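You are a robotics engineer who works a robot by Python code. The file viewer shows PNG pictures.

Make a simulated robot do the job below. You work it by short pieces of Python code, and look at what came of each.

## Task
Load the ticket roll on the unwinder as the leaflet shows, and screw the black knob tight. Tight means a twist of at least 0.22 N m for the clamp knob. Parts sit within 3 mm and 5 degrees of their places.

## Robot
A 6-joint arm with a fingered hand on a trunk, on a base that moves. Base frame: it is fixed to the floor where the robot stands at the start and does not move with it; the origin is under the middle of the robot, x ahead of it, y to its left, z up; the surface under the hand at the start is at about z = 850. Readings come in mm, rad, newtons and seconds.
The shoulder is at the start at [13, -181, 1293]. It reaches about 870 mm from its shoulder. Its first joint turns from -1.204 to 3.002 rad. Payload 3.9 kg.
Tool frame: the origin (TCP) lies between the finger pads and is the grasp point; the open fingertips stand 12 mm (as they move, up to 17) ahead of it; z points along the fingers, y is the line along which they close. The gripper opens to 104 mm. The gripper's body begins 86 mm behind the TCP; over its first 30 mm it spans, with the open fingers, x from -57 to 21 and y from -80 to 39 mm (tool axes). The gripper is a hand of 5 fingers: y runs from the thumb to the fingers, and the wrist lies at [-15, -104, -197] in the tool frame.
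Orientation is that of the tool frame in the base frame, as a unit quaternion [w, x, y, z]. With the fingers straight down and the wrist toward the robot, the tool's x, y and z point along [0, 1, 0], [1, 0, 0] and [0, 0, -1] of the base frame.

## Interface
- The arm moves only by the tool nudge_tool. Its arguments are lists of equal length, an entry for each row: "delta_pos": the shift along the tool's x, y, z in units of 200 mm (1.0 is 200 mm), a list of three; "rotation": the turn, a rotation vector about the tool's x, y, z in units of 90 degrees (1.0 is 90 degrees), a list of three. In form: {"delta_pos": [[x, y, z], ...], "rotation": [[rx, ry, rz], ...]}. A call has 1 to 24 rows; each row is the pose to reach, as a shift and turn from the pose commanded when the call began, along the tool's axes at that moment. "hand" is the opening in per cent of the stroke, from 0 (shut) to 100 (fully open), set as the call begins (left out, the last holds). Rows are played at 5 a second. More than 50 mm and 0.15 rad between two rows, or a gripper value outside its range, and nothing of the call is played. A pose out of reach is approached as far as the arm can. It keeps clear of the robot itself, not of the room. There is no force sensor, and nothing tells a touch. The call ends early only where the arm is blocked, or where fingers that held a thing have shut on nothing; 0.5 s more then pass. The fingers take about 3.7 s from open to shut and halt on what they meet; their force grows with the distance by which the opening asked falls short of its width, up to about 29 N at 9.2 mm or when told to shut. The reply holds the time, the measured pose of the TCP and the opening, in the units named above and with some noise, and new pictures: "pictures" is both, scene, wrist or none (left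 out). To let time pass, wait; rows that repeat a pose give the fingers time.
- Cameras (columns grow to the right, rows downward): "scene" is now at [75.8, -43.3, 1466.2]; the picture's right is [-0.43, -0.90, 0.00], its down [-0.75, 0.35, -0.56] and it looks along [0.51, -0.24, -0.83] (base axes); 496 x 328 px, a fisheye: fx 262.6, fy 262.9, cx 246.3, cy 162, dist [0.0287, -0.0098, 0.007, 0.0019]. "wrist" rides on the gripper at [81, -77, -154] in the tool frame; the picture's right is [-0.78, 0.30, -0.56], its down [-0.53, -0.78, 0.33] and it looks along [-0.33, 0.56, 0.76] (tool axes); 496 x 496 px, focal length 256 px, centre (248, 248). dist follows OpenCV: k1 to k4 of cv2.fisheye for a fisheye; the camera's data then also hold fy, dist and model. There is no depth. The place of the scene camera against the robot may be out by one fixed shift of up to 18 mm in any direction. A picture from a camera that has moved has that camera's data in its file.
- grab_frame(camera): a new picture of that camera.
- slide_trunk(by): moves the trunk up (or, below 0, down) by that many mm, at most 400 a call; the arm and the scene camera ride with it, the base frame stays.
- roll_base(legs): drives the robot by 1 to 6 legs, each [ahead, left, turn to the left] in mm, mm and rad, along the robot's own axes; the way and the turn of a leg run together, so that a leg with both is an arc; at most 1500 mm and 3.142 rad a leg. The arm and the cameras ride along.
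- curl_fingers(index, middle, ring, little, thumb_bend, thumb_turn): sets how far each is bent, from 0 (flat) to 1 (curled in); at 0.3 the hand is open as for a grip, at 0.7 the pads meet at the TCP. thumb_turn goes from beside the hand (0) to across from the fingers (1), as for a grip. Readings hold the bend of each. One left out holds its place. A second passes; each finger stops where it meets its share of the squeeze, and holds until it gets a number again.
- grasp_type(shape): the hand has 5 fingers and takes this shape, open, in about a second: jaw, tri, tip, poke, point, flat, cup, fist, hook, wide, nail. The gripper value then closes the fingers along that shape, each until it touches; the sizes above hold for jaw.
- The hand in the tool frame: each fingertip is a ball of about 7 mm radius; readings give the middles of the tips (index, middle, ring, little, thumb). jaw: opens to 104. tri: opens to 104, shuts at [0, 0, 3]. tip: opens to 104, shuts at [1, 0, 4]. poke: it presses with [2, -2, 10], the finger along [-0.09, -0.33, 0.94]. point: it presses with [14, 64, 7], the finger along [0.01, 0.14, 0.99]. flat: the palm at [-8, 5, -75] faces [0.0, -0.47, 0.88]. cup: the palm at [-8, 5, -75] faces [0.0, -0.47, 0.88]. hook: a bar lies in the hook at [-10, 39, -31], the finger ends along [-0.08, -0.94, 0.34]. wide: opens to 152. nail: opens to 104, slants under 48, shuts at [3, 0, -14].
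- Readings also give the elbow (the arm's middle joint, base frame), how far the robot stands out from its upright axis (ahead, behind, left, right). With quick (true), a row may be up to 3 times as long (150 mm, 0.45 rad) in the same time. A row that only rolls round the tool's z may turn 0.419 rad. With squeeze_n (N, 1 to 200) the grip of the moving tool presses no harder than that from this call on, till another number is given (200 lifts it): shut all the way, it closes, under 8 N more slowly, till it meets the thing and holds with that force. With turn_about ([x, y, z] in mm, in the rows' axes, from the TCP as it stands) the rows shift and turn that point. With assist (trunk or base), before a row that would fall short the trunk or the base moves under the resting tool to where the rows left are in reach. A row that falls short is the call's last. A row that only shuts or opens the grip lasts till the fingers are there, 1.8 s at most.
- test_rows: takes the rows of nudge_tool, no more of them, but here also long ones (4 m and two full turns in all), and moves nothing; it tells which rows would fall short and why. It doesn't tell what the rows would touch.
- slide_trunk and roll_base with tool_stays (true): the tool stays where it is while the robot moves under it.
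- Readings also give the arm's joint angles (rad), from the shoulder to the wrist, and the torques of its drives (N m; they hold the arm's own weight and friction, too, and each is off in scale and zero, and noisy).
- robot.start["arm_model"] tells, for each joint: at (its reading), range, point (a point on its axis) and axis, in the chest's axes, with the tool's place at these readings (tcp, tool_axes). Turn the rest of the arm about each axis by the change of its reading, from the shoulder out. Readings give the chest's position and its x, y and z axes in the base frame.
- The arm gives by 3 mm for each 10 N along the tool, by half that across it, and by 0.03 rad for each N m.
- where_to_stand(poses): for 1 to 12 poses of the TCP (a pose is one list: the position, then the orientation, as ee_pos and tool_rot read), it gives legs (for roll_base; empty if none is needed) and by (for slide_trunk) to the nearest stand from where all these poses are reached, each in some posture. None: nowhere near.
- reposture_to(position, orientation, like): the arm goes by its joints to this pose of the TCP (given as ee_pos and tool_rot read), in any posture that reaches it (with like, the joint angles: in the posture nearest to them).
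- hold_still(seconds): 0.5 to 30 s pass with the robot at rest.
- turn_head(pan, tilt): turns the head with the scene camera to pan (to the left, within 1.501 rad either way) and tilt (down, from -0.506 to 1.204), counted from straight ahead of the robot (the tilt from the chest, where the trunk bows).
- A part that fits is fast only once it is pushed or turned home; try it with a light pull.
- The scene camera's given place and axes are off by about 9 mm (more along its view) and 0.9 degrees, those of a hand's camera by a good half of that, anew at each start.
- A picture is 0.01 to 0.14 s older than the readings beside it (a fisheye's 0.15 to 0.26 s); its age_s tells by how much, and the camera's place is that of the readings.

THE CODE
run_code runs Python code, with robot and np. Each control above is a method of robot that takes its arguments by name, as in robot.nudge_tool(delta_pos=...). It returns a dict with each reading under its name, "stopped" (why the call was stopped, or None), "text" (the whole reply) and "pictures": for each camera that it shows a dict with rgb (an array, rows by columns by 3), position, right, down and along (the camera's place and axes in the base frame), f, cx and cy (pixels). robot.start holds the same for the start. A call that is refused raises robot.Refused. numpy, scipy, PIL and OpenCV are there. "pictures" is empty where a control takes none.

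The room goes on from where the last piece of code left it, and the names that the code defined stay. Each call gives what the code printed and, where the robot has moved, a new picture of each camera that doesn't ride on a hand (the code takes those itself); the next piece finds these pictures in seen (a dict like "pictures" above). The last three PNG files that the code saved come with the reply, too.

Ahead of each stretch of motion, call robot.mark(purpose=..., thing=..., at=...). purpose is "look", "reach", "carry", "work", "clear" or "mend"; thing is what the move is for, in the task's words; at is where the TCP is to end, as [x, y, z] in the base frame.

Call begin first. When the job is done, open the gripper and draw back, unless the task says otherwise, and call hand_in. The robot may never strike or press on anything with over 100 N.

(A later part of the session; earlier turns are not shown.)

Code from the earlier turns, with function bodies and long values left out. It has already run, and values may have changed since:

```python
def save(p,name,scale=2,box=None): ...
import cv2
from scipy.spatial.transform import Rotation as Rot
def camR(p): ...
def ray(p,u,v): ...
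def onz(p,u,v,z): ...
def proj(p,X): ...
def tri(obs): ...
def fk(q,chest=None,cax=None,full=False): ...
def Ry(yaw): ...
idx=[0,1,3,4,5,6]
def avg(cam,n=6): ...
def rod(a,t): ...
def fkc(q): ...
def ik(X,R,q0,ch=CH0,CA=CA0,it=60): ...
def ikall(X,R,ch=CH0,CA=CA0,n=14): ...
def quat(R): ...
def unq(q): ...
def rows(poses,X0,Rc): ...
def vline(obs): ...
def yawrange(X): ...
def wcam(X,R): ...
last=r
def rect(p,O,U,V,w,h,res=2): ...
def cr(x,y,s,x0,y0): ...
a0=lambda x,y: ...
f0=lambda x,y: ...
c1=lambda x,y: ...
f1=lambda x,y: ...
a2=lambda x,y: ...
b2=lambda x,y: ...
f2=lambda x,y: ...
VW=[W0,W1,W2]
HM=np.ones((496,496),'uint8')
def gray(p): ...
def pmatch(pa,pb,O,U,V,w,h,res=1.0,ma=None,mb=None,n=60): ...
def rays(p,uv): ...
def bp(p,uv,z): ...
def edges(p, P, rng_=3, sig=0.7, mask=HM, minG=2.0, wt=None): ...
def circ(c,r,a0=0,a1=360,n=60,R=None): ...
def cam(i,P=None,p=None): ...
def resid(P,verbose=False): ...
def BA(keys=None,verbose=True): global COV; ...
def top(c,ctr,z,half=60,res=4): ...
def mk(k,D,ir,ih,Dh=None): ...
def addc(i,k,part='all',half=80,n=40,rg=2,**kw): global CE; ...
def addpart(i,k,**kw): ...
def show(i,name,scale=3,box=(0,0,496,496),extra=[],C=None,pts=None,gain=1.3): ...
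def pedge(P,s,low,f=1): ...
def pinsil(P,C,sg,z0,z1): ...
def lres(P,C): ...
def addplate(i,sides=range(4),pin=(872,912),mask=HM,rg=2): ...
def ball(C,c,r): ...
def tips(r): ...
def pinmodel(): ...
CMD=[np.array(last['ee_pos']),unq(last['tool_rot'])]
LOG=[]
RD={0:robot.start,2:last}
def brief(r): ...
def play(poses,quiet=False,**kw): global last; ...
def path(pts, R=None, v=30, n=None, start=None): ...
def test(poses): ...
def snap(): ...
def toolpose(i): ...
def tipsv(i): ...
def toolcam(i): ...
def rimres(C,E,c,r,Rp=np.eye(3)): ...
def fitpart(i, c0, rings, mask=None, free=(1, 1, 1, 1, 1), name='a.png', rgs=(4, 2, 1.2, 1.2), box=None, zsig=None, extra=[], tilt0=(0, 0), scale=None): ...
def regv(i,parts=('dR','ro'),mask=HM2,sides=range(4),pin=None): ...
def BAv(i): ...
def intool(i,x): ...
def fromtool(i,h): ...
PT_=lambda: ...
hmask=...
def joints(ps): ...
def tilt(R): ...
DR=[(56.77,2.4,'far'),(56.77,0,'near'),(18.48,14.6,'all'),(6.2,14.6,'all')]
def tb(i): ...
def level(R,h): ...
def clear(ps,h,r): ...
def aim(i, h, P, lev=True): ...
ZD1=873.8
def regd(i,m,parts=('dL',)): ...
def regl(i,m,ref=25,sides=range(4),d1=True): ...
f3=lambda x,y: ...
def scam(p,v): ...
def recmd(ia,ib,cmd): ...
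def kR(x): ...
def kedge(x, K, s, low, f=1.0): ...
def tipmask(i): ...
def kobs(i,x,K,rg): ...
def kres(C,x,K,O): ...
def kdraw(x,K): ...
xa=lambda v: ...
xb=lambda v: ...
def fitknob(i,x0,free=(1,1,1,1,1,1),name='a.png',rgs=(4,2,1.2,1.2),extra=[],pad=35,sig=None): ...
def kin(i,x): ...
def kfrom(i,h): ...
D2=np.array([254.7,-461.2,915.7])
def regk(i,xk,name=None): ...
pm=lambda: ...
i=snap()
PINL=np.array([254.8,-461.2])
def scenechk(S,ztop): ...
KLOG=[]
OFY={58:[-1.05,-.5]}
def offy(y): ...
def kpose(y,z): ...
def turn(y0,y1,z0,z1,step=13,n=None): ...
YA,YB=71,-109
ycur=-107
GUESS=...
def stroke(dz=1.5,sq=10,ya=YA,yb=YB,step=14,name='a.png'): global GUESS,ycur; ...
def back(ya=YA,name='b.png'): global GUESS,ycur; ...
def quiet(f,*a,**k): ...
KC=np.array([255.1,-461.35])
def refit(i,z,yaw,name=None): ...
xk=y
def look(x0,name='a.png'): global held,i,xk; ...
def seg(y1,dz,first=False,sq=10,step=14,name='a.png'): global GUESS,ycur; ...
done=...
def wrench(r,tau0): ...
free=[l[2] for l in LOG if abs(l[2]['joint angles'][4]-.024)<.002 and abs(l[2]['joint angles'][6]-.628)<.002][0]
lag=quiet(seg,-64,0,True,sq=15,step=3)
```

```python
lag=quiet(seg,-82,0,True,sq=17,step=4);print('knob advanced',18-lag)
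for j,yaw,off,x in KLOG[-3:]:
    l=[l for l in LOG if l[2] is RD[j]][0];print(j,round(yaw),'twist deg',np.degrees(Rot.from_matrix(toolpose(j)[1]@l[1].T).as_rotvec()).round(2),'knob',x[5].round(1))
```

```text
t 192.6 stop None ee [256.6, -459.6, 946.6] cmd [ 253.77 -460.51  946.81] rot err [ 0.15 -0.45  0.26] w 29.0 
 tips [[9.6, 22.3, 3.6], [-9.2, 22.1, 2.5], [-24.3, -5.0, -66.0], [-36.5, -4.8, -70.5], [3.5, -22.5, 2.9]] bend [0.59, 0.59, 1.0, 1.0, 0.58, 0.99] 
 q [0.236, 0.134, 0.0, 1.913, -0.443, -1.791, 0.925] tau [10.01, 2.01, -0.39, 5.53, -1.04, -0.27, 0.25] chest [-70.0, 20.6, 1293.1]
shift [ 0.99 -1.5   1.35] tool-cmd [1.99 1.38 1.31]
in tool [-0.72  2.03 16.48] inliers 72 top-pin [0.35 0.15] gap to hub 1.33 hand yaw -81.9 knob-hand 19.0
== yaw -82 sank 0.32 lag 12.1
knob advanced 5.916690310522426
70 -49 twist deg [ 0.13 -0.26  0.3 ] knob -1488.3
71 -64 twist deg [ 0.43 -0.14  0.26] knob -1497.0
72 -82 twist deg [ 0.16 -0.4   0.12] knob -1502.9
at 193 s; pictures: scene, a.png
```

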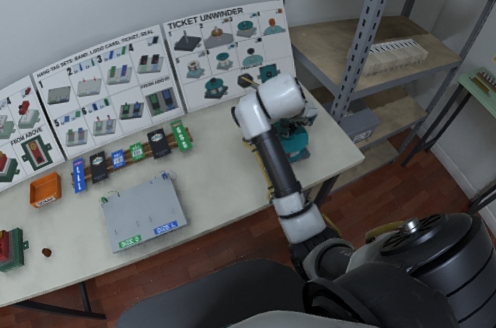

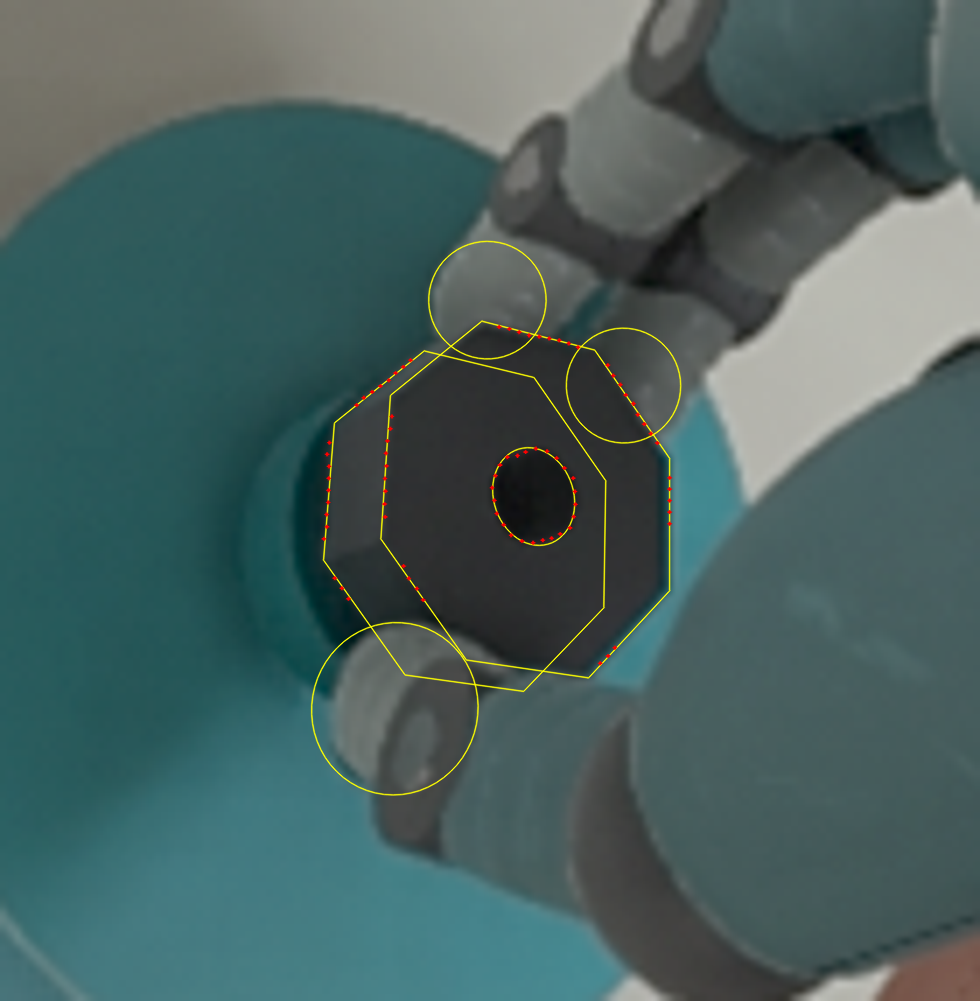

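```python
def taus(n=4):
    global last
    rs=[last]+[robot.hold_still(seconds=.5) for k in range(n)];last=rs[-1];T=np.array([r['joint torques'] for r in rs]);print(T);return T.mean(0)
tl=taus();ia=i;x0=xk.copy()
robot.mark(purpose='clear',thing='black knob',at=CMD[0].round().tolist())
play([tuple(CMD)],hand=55);tu=taus()
print('force, moment on the hand',wrench(dict(last,**{'joint torques':tl}),tu),tl-tu)
quiet(look,x0);print('knob sprang back',xk[5]-x0[5])
# turn of the camera on release, from far features
m=HM.copy();m[215:,100:]=0;ga,gb=gray(VW[ia]),gray(VW[i]);p=cv2.goodFeaturesToTrack(ga,150,.02,8,mask=m);q,st,_=cv2.calcOpticalFlowPyrLK(ga,gb,p,None)
print('reported turn',np.degrees(Rot.from_matrix(toolpose(i)[1]@toolpose(ia)[1].T).as_rotvec()),'shift',toolpose(i)[0]-toolpose(ia)[0])
show(i,'b.png',2,pts=[q[:,0]])
```

```text
[[10.01  2.01 -0.39  5.53 -1.04 -0.27  0.25]
 [ 9.74  2.45 -0.29  5.51 -1.07 -0.34  0.09]
 [ 9.8   2.57  0.18  5.13 -1.22 -0.41  0.17]
 [ 9.68  2.34  0.09  5.35 -1.26 -0.4   0.16]
 [ 9.36  2.79 -0.09  5.19 -1.21 -0.44  0.11]]
t 196.1 stop None ee [255.3, -459.1, 946.7] cmd [ 253.77 -460.51  946.81] rot err [ 0.25 -0.33 -0.43] w 57.1 
 tips [[8.9, 36.2, 4.0], [-9.0, 36.2, 4.5], [-24.9, -6.6, -55.8], [-37.5, -8.1, -61.6], [1.7, -37.5, 3.1]] bend [0.48, 0.48, 0.95, 0.97, 0.48, 0.99] 
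 q [0.239, 0.133, 0.0, 1.909, -0.449, -1.796, 0.93] tau [11.4, 3.16, -0.28, 5.81, -1.14, 0.46, 0.01] chest [-70.4, 20.7, 1293.0]
[[11.4   3.16 -0.28  5.81 -1.14  0.46  0.01]
 [10.87  3.29 -0.26  5.68 -1.14  0.42  0.  ]
 [10.89  3.39 -0.22  6.17 -1.15  0.44 -0.03]
 [11.    3.07  0.28  5.77 -1.18  0.45 -0.03]
 [11.11  3.14 -0.45  6.01 -1.15  0.43 -0.04]]
force, moment on the hand (array([ 1.35, -2.67,  1.25]), array([ 0.14, -0.13,  0.43])) [-1.34 -0.78  0.09 -0.55 -0.01 -0.81  0.17]
shift [ 1.1  -1.2  -0.81] tool-cmd [1.46 1.62 1.08]
in tool [-0.14  2.33 16.21] inliers 85 top-pin [0.37 0.19] gap to hub 1.38 hand yaw -82.4 knob-hand 20.4
knob sprang back 0.8620703437625252
reported turn [ 0.04  0.16 -0.55] shift [-0.53  0.25 -0.23]
at 198 s; pictures: scene, a.png, b.png
```

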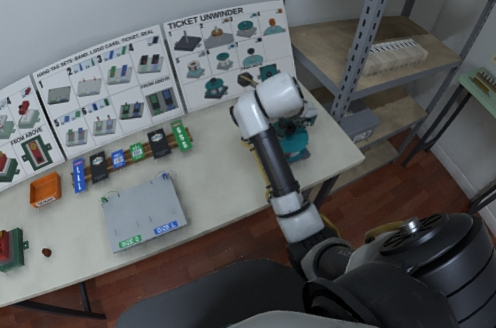

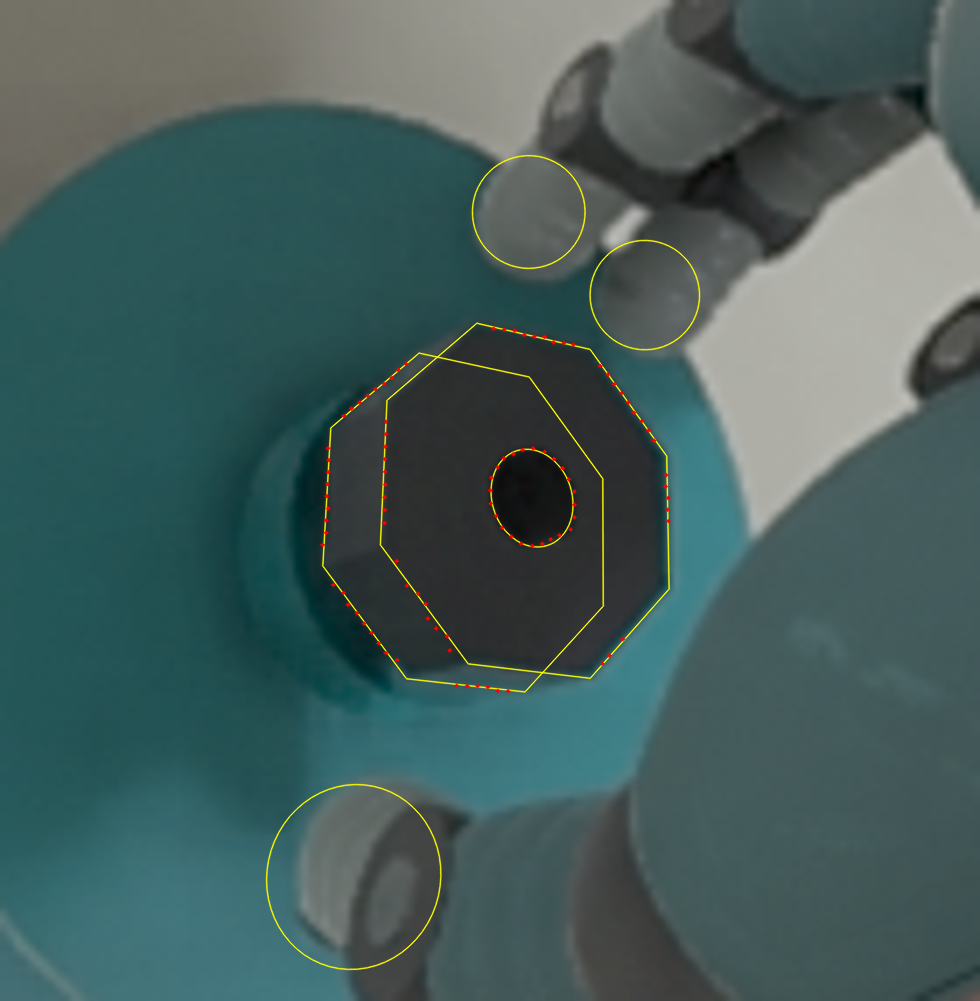

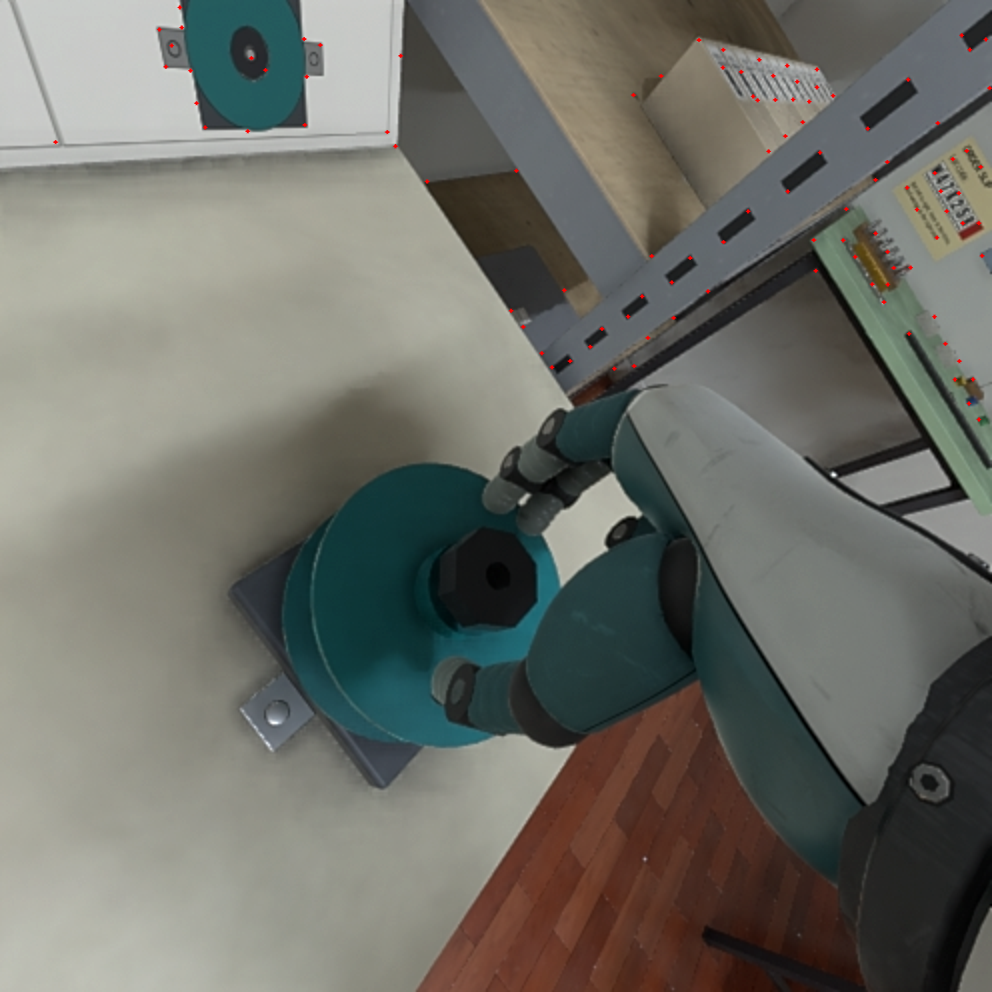

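```python
S=CMD[0].copy()
for E,yaw in(([235,-350,1005],-60),([225,-380,1010],-60),([225,-400,1020],-55),([240,-400,1030],-40),([255,-430,1040],-30)):
    ps=path([S+[0,0,45],S+[-5,15,75],E],Ry(yaw),v=20)
    if test(ps): break
else: raise Exception('none')
robot.mark(purpose='clear',thing='black knob',at=E)
play(ps,hand=100,squeeze_n=200);i=snap();show(i,'a.png',2)
Sf=avg('scene');save(Sf,'b.png',3)
m=HM&hmask(i,np.r_[KC,939],19,12)
xd=fitpart(i,D2,DR[:2],mask=m,name='c.png',extra=[circ(np.r_[PINL,ZD1],56.8),circ(np.r_[PINL,877],44)])
```

```text
would fall short: row 8, 9 (row 8: the arm would meet the robot's body; short by 6.0 mm and 0.017 rad; no clear posture reaches the last pose from here; it does with the base 71.0 mm ahead and 71.0 to the left; it does with the tool turned by [0.227, 0.122, 0.0] rad about the base axes; with assist the robot looks for a place from which the rows are in reach)
every row is in reach
t 200.2 stop None ee [226.4, -378.1, 1009.3] cmd [ 225. -380. 1010.] rot err [ 0.28 -0.16 -0.2 ] w 97.8 
 tips [[8.8, 57.2, 4.5], [-8.5, 58.8, 4.6], [-24.9, -6.6, -55.8], [-37.5, -8.1, -61.6], [0.3, -60.5, 1.8]] bend [0.31, 0.3, 0.95, 0.96, 0.34, 0.97] 
 q [0.199, -0.054, 0.0, 2.292, -0.492, -1.913, 0.424] tau [8.97, 0.93, -0.04, 5.36, -0.7, 0.77, -0.05] chest [-69.9, 21.7, 1292.2]
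view 74 HE [  80.99  -77.84 -153.85] HE cmd [  82.67  -78.06 -153.76]
fit [ 253.26 -459.49  914.56   -0.25    0.13] +- [0.1  0.29 0.35 0.3  0.28] n [53, 57] mad 0.11
at 204 s; pictures: scene, a.png, b.png, c.png
```

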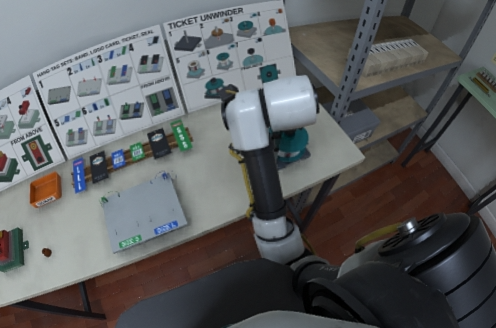

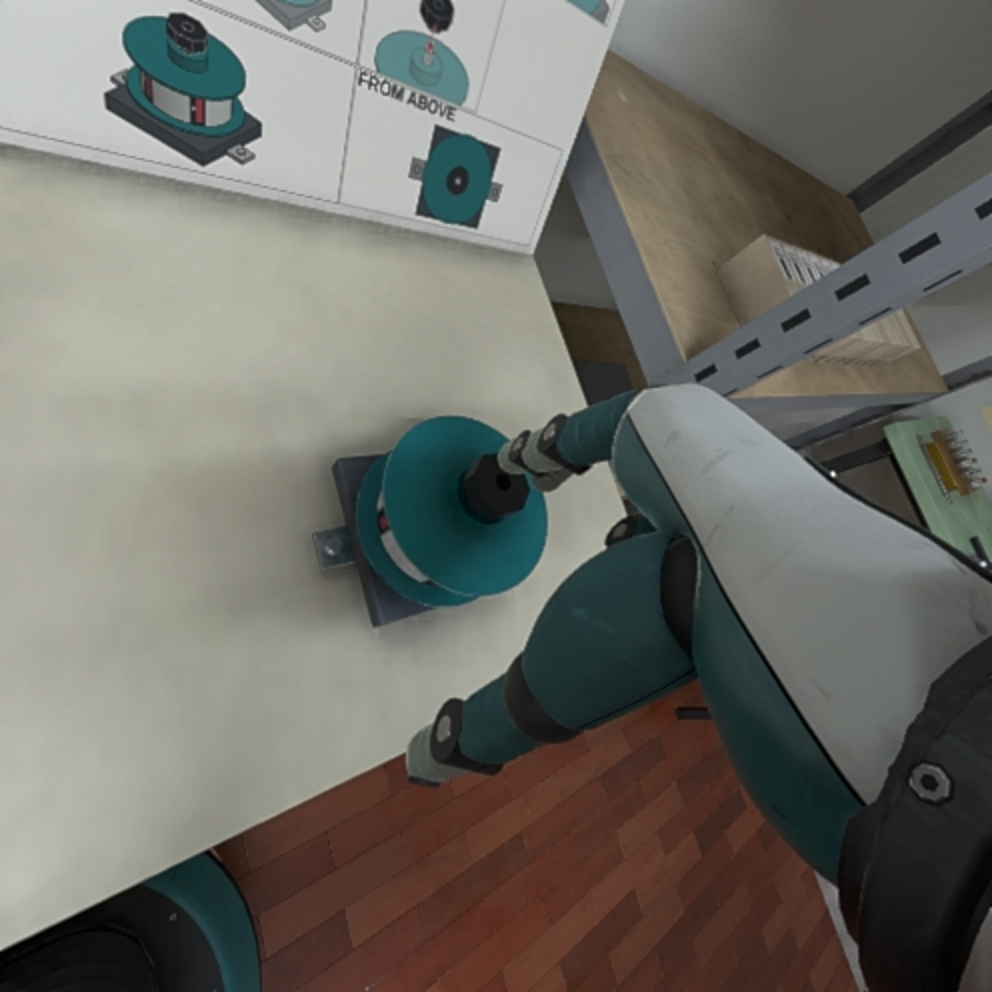

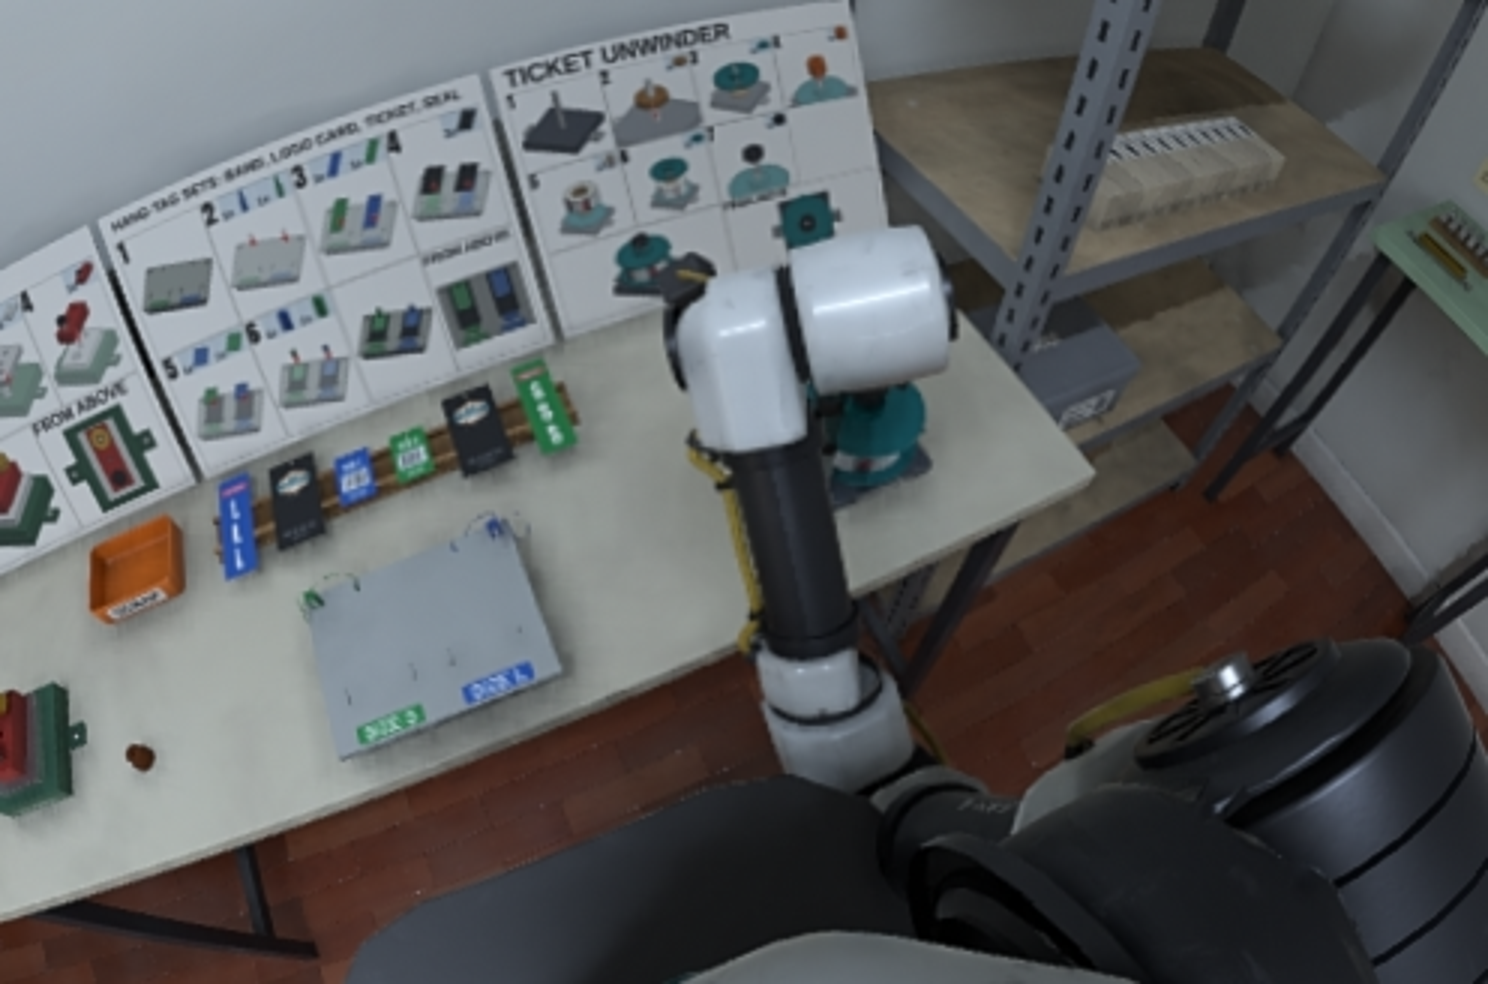

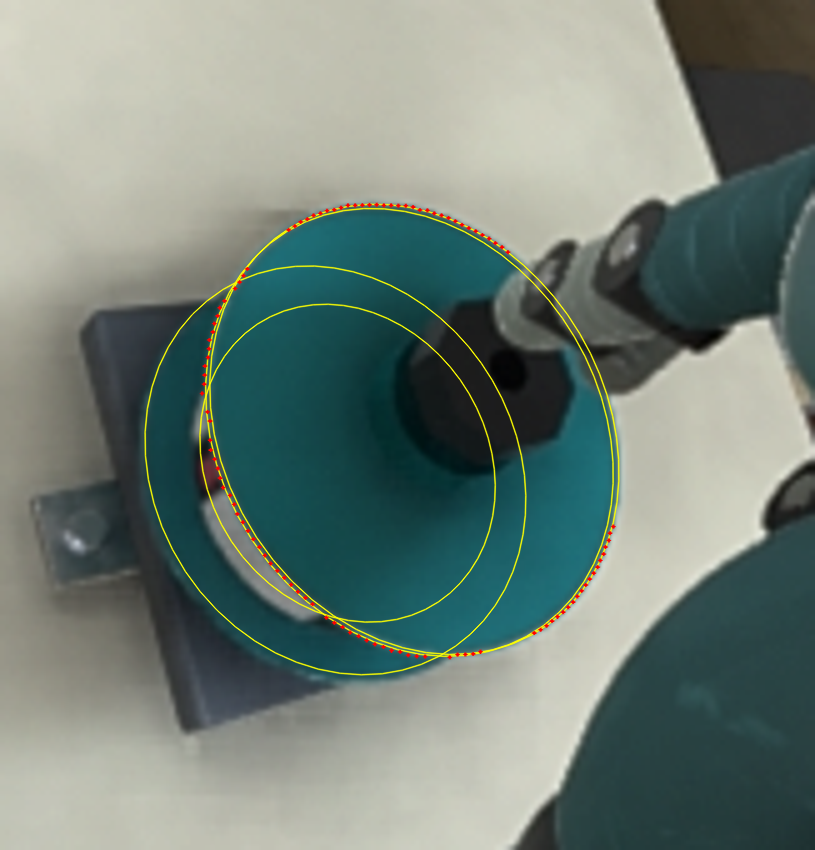

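Request:
hand_in()

```text
Handed in.
```

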